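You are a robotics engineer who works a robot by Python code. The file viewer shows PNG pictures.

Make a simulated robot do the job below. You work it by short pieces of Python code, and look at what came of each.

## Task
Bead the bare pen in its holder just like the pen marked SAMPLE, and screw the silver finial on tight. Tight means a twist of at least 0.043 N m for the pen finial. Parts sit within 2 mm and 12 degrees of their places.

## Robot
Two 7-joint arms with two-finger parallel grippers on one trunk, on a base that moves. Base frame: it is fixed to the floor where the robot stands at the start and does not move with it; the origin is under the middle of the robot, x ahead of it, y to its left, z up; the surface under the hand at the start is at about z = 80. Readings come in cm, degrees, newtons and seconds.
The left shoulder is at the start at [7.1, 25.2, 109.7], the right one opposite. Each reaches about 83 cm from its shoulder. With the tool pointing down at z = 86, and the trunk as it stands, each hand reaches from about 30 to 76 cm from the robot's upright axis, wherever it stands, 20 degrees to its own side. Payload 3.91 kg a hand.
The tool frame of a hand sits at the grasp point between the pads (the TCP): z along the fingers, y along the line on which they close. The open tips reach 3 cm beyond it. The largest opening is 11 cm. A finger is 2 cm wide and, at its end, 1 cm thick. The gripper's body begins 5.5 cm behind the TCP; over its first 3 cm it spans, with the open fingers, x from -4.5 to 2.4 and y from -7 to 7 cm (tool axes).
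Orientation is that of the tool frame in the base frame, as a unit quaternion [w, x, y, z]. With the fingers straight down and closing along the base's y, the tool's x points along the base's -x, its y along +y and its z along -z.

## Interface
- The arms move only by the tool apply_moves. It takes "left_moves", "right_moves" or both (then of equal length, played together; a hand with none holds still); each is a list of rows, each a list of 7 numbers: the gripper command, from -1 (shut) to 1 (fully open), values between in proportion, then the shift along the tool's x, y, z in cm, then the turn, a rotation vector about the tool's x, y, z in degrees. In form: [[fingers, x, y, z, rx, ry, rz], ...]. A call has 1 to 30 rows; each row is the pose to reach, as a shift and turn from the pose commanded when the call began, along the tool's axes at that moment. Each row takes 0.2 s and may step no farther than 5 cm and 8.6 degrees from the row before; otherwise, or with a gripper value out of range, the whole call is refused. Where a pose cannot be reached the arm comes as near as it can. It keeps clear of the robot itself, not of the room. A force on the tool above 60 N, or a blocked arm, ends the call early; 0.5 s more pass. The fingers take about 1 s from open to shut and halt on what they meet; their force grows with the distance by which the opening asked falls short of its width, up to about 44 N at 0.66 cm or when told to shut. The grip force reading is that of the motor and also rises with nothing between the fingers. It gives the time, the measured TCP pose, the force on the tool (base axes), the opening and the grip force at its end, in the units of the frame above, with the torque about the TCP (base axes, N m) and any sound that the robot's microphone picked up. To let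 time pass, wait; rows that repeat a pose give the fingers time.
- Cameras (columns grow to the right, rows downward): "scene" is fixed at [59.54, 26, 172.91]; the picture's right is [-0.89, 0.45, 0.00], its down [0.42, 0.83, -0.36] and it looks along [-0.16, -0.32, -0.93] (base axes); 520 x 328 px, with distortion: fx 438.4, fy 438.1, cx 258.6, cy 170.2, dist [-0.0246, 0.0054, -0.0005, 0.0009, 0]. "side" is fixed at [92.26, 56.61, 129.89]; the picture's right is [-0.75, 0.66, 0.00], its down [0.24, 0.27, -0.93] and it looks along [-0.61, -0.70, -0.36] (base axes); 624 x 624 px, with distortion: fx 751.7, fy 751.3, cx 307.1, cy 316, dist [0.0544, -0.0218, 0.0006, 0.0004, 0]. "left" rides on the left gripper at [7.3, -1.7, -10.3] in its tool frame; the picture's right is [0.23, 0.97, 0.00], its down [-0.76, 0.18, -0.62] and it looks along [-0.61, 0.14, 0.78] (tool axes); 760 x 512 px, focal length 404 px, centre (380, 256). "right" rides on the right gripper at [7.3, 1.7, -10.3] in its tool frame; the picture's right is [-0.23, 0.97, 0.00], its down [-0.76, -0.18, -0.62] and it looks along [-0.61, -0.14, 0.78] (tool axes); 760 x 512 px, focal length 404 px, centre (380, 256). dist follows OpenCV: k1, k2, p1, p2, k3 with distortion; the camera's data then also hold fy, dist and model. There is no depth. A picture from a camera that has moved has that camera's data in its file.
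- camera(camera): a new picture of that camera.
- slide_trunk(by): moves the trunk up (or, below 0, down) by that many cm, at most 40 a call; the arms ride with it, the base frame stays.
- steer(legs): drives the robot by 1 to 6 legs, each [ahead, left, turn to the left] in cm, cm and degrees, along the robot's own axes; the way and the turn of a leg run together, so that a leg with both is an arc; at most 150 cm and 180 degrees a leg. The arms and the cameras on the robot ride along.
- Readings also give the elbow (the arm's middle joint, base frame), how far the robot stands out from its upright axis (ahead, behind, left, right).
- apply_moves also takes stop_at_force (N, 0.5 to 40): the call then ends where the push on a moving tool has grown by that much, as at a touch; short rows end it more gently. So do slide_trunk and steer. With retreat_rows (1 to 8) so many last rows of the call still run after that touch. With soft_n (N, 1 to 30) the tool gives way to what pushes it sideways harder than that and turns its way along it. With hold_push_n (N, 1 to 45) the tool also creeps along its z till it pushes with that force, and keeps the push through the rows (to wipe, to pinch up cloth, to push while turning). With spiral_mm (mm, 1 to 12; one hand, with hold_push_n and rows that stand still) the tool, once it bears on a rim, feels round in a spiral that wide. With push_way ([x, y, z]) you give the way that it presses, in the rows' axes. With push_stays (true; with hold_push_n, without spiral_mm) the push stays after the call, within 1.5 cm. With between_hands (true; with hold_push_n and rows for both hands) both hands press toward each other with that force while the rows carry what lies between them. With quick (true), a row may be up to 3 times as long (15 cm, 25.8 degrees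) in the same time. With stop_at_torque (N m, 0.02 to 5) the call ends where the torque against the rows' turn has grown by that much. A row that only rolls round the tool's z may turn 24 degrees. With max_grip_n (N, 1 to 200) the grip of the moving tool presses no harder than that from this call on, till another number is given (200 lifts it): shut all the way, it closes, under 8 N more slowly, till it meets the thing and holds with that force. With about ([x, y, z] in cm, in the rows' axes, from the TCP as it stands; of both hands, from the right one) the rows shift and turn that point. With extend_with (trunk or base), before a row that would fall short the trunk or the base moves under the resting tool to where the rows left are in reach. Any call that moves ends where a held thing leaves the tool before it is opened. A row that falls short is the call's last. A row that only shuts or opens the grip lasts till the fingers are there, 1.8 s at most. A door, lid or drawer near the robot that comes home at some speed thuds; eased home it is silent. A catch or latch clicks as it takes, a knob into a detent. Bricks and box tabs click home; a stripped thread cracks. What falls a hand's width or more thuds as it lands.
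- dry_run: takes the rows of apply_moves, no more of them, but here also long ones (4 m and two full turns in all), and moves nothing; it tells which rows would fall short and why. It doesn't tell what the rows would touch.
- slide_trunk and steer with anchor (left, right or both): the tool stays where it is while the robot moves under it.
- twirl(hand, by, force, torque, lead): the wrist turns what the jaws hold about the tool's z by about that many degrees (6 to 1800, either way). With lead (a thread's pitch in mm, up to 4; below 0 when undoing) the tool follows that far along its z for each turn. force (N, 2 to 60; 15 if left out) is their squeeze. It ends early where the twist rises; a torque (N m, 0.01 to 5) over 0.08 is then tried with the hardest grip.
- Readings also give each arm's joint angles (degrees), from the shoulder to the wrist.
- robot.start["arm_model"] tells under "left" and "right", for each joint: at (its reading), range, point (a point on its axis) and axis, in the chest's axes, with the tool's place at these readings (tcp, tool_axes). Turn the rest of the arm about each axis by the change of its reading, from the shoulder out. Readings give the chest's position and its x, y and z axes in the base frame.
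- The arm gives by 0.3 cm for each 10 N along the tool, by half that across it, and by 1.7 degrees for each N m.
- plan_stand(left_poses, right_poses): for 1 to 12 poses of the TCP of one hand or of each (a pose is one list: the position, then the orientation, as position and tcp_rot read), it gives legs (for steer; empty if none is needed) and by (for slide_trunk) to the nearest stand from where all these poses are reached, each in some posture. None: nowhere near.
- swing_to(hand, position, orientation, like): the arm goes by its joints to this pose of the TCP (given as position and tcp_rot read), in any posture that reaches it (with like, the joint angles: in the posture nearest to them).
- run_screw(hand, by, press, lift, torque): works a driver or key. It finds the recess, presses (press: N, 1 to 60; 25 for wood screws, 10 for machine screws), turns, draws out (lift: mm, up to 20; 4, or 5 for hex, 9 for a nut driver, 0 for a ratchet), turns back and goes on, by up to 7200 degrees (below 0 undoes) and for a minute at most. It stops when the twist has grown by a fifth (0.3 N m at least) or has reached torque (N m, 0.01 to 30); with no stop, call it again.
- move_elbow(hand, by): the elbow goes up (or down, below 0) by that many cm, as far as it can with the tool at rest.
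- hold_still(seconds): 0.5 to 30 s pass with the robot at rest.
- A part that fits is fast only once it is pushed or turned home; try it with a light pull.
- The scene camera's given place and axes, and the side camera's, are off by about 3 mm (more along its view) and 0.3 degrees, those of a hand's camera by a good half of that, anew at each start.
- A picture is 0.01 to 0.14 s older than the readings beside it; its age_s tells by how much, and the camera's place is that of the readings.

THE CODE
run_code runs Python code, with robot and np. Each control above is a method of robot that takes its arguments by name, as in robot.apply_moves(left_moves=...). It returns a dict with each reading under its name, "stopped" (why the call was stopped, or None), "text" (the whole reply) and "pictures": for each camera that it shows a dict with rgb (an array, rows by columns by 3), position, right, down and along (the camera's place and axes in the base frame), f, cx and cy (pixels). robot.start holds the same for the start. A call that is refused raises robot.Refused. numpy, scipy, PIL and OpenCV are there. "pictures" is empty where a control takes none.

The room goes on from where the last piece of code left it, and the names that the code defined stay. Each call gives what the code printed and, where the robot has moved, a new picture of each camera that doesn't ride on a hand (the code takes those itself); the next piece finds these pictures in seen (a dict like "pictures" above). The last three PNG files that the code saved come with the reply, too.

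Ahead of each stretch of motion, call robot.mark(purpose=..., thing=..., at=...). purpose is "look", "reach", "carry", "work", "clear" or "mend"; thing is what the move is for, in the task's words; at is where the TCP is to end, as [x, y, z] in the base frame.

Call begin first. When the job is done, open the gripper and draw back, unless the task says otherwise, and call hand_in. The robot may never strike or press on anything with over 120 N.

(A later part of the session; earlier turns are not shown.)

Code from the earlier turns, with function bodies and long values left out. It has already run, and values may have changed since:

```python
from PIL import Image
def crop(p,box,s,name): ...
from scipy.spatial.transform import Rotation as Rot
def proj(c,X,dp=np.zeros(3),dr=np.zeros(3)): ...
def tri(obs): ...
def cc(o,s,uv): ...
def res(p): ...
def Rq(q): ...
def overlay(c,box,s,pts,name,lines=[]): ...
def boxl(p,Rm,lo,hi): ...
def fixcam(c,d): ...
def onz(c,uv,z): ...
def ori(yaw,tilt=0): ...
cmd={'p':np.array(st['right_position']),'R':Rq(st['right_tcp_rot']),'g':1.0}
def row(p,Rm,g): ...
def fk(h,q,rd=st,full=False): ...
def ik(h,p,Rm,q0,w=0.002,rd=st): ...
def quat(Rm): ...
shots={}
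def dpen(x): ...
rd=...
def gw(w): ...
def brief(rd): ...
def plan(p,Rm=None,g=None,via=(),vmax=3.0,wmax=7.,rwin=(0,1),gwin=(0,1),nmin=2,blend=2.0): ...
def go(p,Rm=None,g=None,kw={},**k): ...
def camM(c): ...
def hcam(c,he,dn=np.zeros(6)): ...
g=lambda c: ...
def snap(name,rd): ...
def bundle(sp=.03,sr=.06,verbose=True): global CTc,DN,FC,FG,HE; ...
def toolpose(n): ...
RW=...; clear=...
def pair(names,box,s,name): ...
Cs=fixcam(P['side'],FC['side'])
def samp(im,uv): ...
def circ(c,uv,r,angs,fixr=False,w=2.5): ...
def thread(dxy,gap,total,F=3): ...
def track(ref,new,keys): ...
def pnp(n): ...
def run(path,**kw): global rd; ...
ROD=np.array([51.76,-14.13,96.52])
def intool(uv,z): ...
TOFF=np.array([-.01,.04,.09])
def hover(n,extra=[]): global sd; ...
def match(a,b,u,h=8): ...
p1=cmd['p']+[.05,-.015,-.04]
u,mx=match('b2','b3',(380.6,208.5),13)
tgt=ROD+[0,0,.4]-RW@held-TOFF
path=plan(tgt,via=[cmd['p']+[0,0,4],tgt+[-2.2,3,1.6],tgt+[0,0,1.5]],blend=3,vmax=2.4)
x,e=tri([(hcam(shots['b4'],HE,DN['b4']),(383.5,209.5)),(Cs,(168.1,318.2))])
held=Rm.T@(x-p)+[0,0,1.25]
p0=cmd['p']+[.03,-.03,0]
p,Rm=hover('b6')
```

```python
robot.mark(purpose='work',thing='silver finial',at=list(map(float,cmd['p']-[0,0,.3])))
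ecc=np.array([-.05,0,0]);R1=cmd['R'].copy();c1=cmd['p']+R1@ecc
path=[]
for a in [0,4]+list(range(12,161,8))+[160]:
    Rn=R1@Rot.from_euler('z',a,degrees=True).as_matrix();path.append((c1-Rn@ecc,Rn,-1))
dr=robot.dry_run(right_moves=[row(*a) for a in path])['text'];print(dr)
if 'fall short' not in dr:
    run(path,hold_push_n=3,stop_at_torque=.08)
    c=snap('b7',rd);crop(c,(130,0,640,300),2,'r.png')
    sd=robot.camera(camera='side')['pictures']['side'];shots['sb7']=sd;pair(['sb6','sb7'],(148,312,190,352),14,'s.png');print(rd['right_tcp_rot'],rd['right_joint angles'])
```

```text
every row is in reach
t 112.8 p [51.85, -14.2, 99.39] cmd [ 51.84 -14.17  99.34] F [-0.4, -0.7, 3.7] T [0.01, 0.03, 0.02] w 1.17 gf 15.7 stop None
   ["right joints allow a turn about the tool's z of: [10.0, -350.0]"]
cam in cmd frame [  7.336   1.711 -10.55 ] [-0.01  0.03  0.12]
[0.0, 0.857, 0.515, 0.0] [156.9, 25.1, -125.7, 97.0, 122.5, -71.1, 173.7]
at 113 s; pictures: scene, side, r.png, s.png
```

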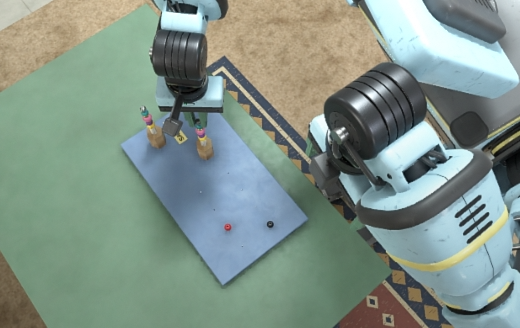

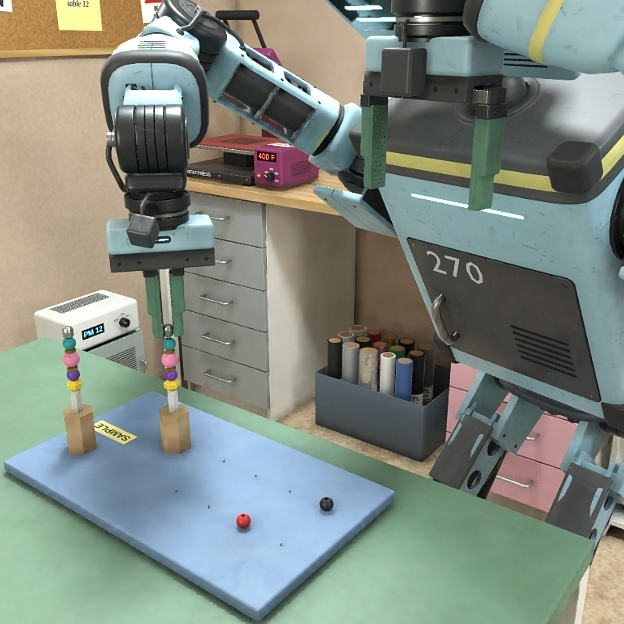

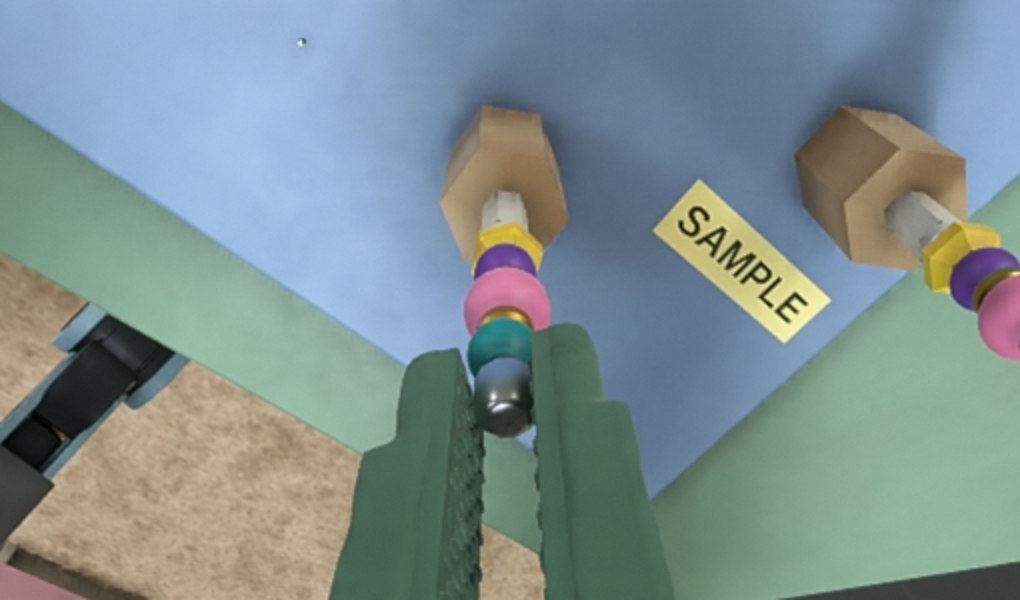

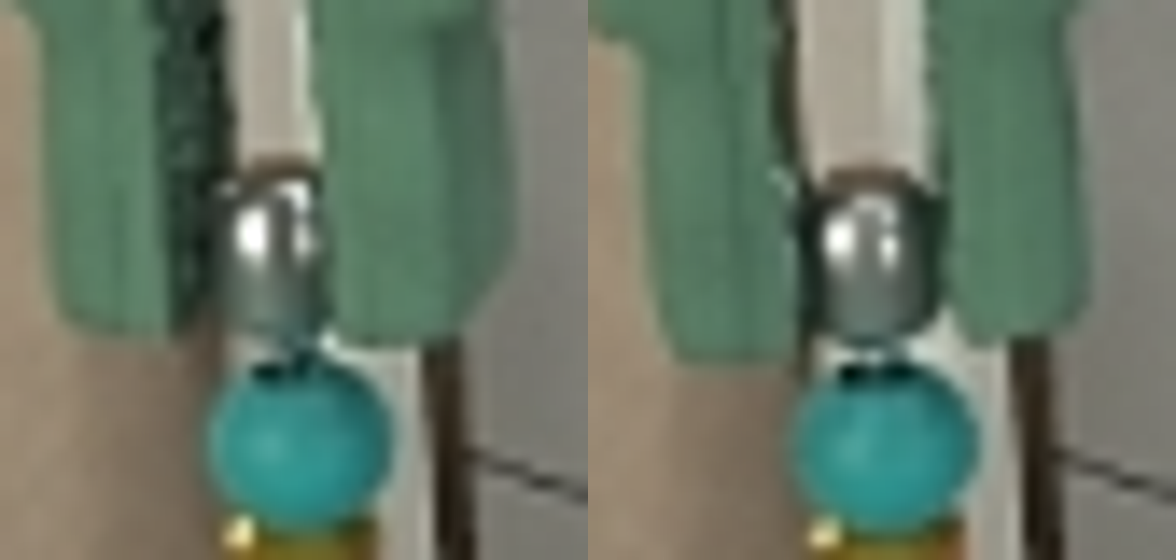

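```python
pb=cmd['p'].copy()
run([(pb+[0,0,z],cmd['R'],-1) for z in [.07,.14,.19,.23,.23,.23]])
sd=robot.camera(camera='side')['pictures']['side'];shots['sb8']=sd;pair(['sb7','sb8'],(148,312,190,352),14,'s.png')
snap('b8',rd);pair(['b7','b8'],(345,140,420,225),6,'a.png')
```

```text
t 114.3 p [51.87, -14.1, 99.64] cmd [ 51.84 -14.17  99.57] F [-0.2, 0.4, -0.5] T [0.03, 0.05, 0.01] w 1.17 gf 16.2 stop None
   ["right joints allow a turn about the tool's z of: [10.0, -350.0]"]
cam in cmd frame [  7.377   1.746 -10.57 ] [-0.05 -0.05  0.24]
at 114 s; pictures: scene, side, s.png, a.png
```

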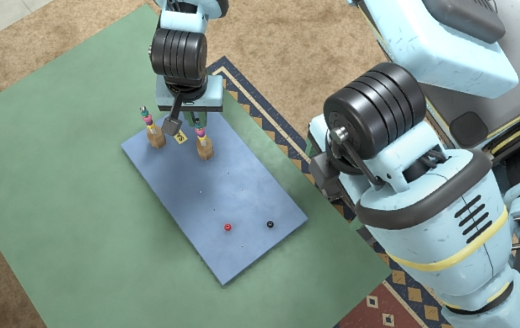

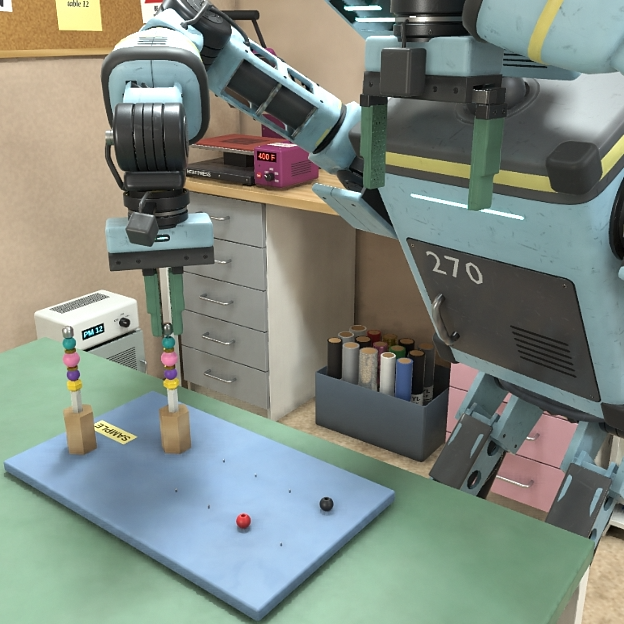

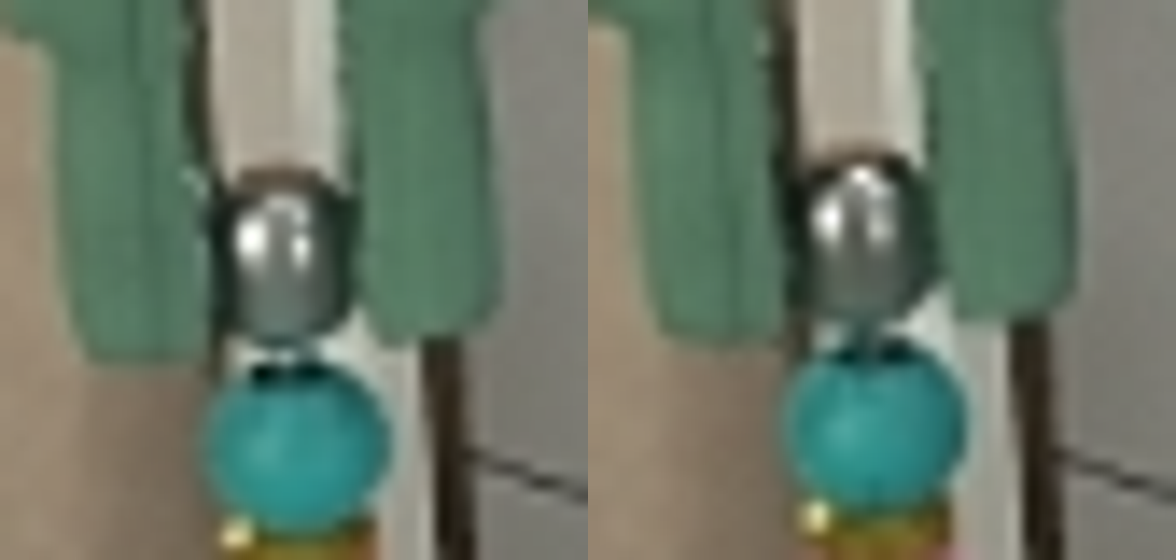

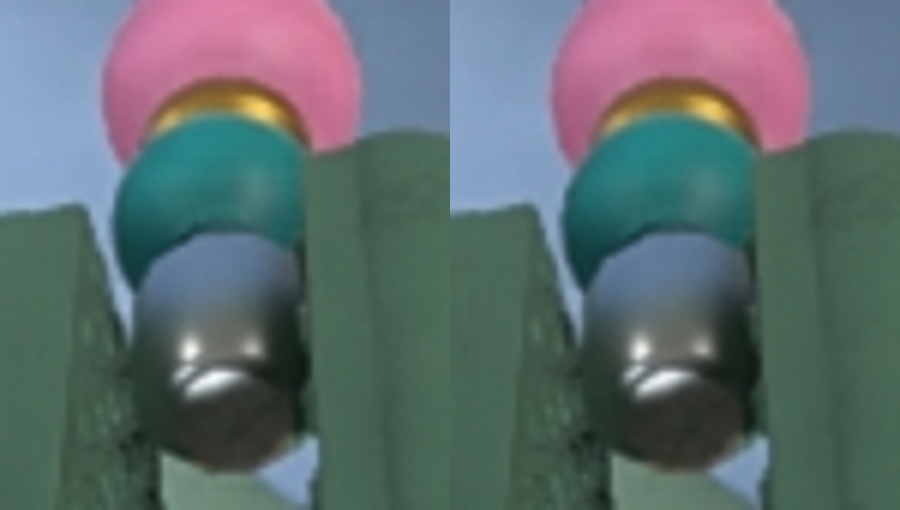

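```python
go(cmd['p']+[-.02,-.01,-.19],nmin=2)
rd=robot.twirl(hand='right',by=1440,force=15,torque=.065,lead=.8);brief(rd);print(rd['right_tcp_rot'],rd['right_joint angles'])
sd=robot.camera(camera='side')['pictures']['side'];shots['sb9']=sd;pair(['sb7','sb9'],(148,312,190,352),14,'s.png')
c=snap('b9',rd);crop(c,(130,0,640,300),2,'r.png')
```

```text
t 115.0 p [51.92, -14.08, 99.49] cmd [ 51.82 -14.18  99.38] F [0.2, 0.2, 0.1] T [0.01, 0.01, 0.03] w 1.17 gf 16.0 stop None
   ["right joints allow a turn about the tool's z of: [10.0, -350.0]"]
t 179.2 p [51.82, -14.06, 99.31] cmd [ 51.82 -14.18  99.38] F [-0.5, 0.3, 0.2] T [0.01, -0.02, 0.01] w 2.03 gf 0.1 stop the twist at the wrist rose to the torque asked for
   ['fingers rolled: 1282.0', 'strokes: 11', 'stopped: the twist at the wrist rose to the torque asked for']
[-0.005, 0.746, -0.665, -0.001] [109.6, 28.1, -60.7, 97.6, 83.3, -114.6, -31.0]
cam in cmd frame [ -7.001   2.629 -10.16 ] [  -0.16   91.28 -113.25]
at 179 s; pictures: scene, side, s.png, r.png
```

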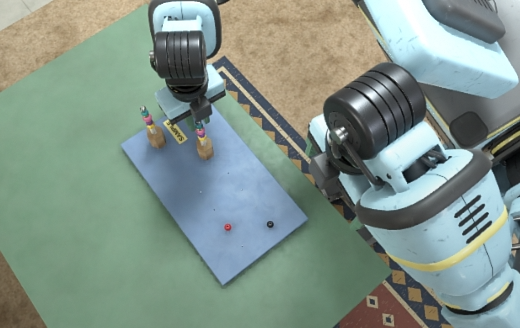

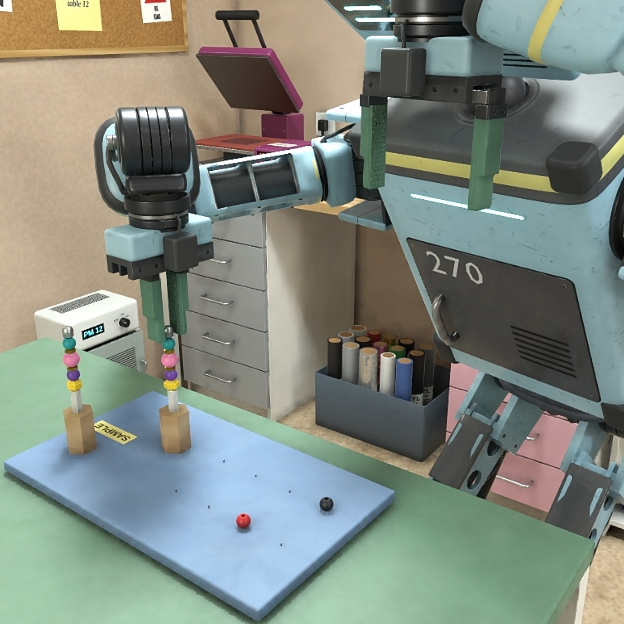

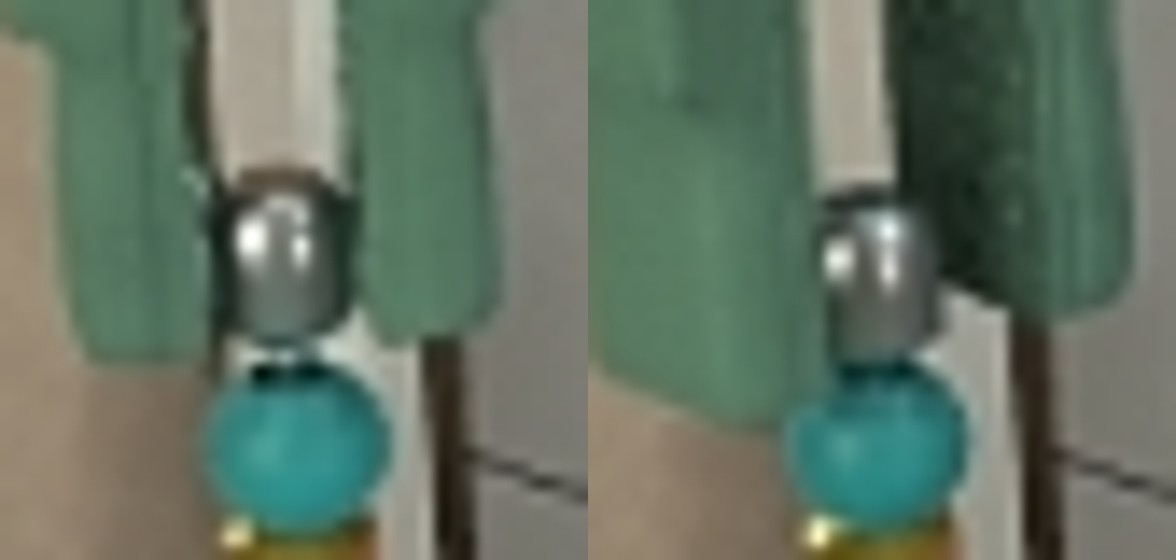

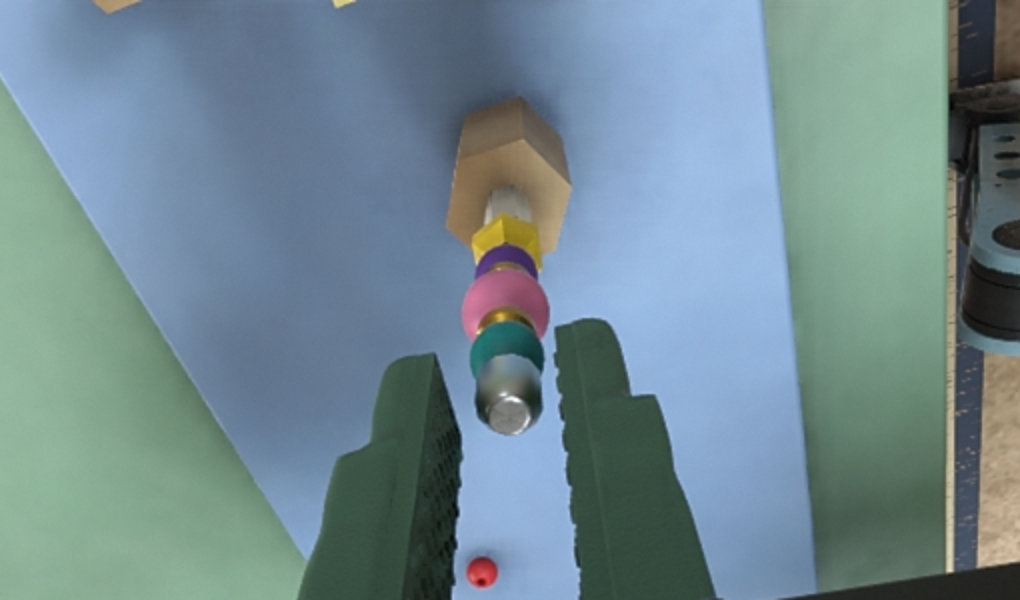

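```python
print(rd['text'])
SP=np.array([60.39,-21.62]);ims=[]
for xy in (SP,ROD[:2]):
    v=np.r_[xy,96]-Cs['position'];rt=np.array([v[1],-v[0],0]);rt/=np.linalg.norm(rt)
    S,Z=np.meshgrid(np.arange(-1.6,1.6,.01),np.arange(98.2,88.5,-.01))
    X=np.r_[xy,0]+S[...,None]*rt+Z[...,None]*np.array([0,0,1.])
    ims.append(np.clip(samp(sd['rgb'],proj(Cs,X.reshape(-1,3)).reshape(*S.shape,2)),0,255).astype(np.uint8))
im=np.hstack(ims);im[::50,::4]=(255,0,0);Image.fromarray(im).save('s.png')
```

```text
time_s: 179.2
left_position: [41.04, 13.5, 118.25]
left_tcp_rot: [0.0, 0.0, 1.0, 0.0]
left_contact_force: [0.0, -0.3, 0.0]
left_mean force: [-0.27, 0.01, -0.06]
left_torque: [-0.03, 0.0, 0.0]
left_gripper_width: 11.01
left_gripper_force: 0.0
left_joint angles: [144.3, 31.0, -70.4, 101.2, 119.3, -115.2, 80.8]
left_elbow: [34.23, 39.86, 122.87]
right_position: [51.82, -14.06, 99.31]
right_tcp_rot: [-0.005, 0.746, -0.665, -0.001]
right_contact_force: [-0.5, 0.3, 0.2]
right_mean force: [0.16, -0.3, -0.14]
right_torque: [0.01, -0.02, 0.01]
right_gripper_width: 2.03
right_gripper_force: 0.1
right_joint angles: [109.6, 28.1, -60.7, 97.6, 83.3, -114.6, -31.0]
right_elbow: [37.65, -38.63, 105.33]
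trunk travel left (down, up): [-36.0, 15.4]
robot x, y, heading: [-0.16, 0.2, -0.0]
stands out: [57.7, 30.4, 47.2, 46.2]
chest position: [5.59, 0.01, 110.63]
chest axes: [[0.8655, 0.0, -0.5009], [0.0, 1.0, 0.0], [0.5009, 0.0, 0.8655]]
fingers rolled: 1282.0
strokes: 11
stopped: the twist at the wrist rose to the torque asked for
at 179 s; pictures: s.png
```

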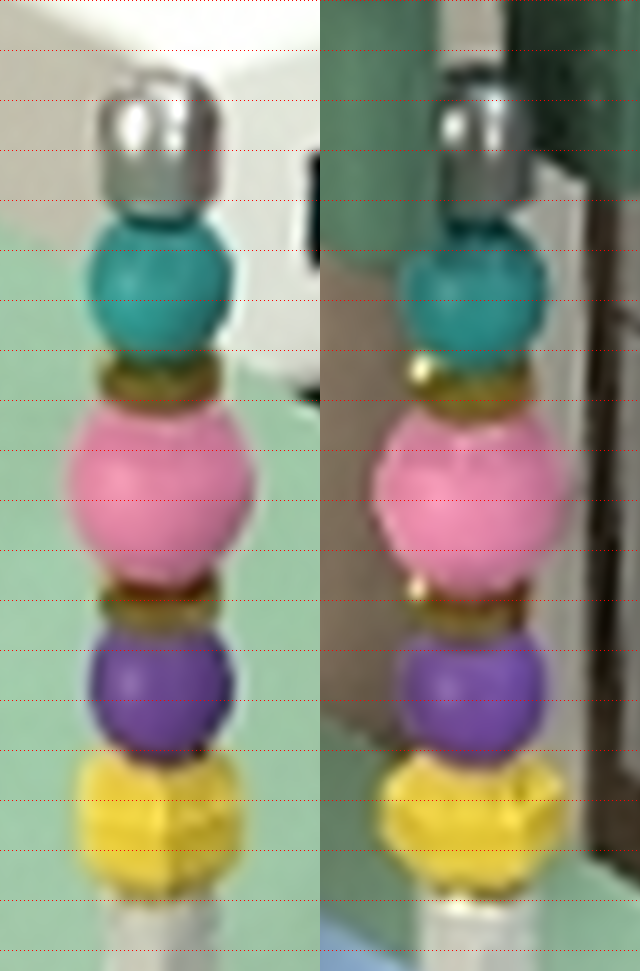

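```python
cmd['R']=Rq([0,0.746,-0.665,0]);cmd['p']=np.array([51.82,-14.16,99.3]);cmd['g']=gw(2.03)
path=plan(cmd['p']+[0,0,11],g=gw(7),vmax=2.4)
dr=robot.dry_run(right_moves=[row(*a) for a in path])['text'];print(dr)
if 'fall short' not in dr:
    robot.mark(purpose='clear',thing='silver finial',at=list(map(float,path[-1][0])))
    run(path)
    sd=robot.camera(camera='side')['pictures']['side'];crop(sd,(40,310,360,550),4,'s.png')
```

```text
every row is in reach
t 181.0 p [51.75, -14.12, 110.39] cmd [ 51.82 -14.16 110.3 ] F [0.0, 0.9, 0.3] T [-0.04, 0.02, 0.01] w 7.01 gf 0.1 stop None
   ["right joints allow a turn about the tool's z of: [210.0, -140.0]"]
at 181 s; pictures: scene, side, s.png
```

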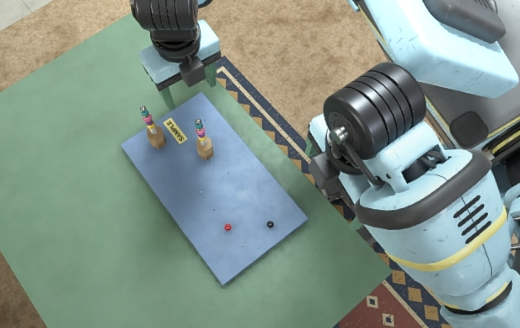

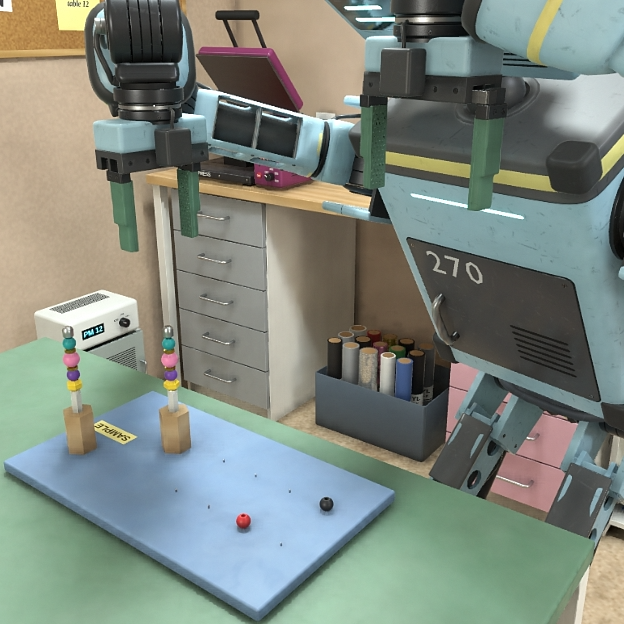

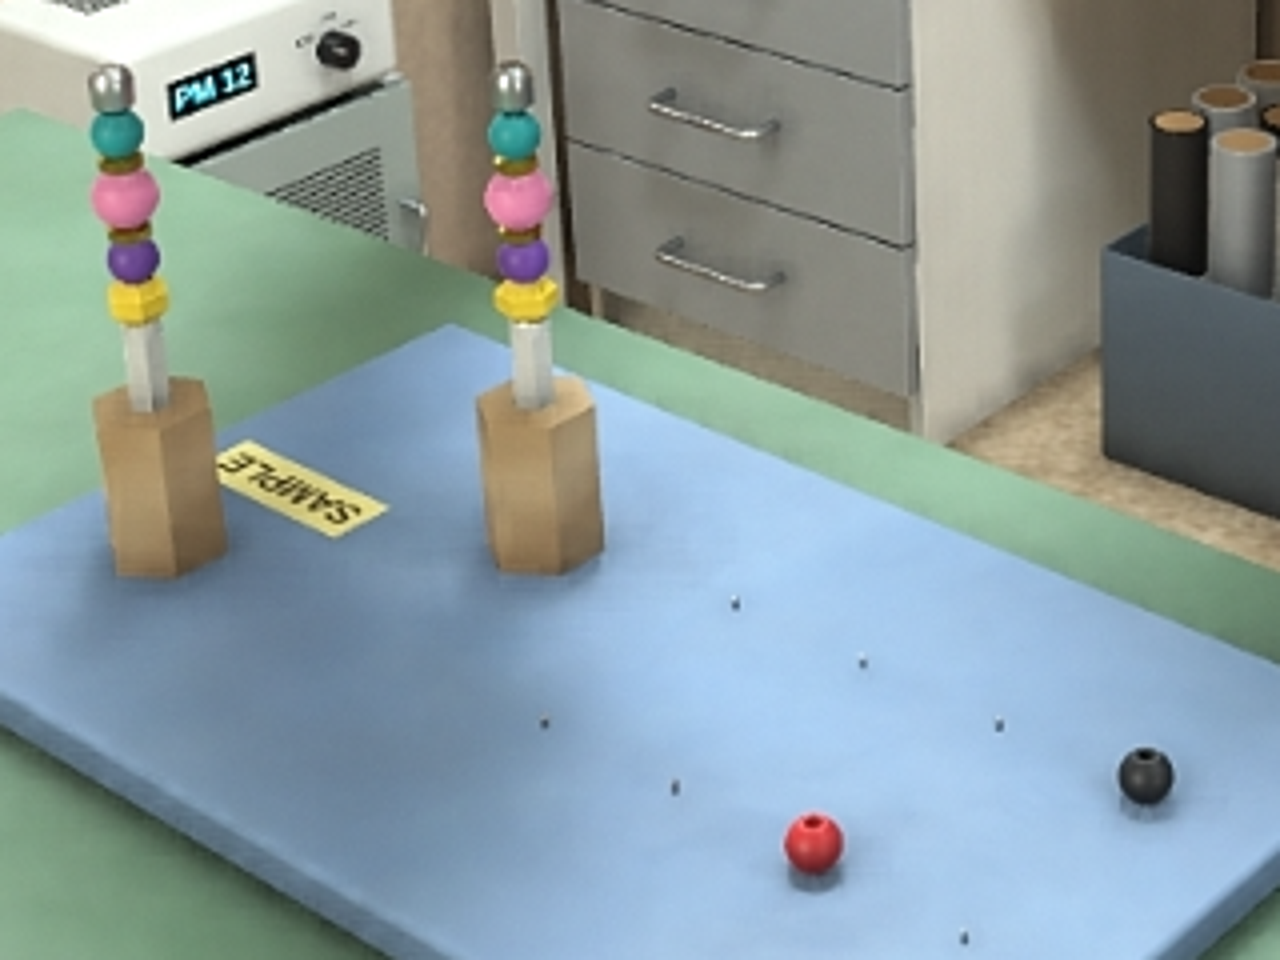

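```python
ims=[]
for xy in (SP,ROD[:2]):
    v=np.r_[xy,96]-Cs['position'];rt=np.array([v[1],-v[0],0]);rt/=np.linalg.norm(rt)
    S,Z=np.meshgrid(np.arange(-1.4,1.4,.006),np.arange(98.,93.8,-.006))
    X=np.r_[xy,0]+S[...,None]*rt+Z[...,None]*np.array([0,0,1.])
    ims.append(np.clip(samp(sd['rgb'],proj(Cs,X.reshape(-1,3)).reshape(*S.shape,2)),0,255).astype(np.uint8))
im=np.hstack(ims);im[::50,::4]=(255,0,0);Image.fromarray(im).save('s.png')
```

```text
at 181 s; pictures: s.png
```

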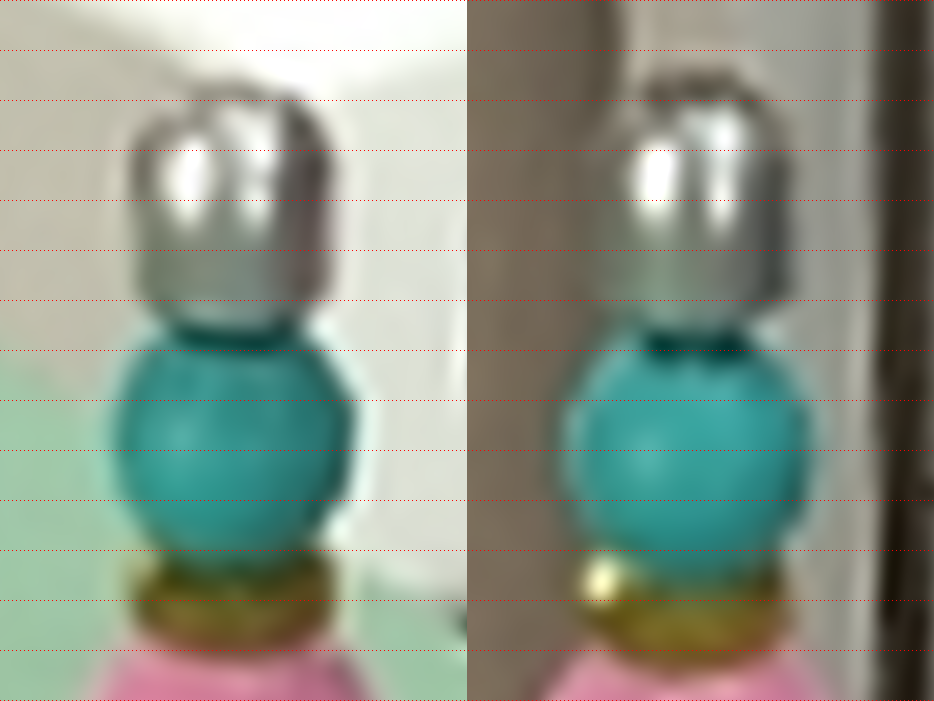

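Request:
hand_in()

```text
Handed in.
```

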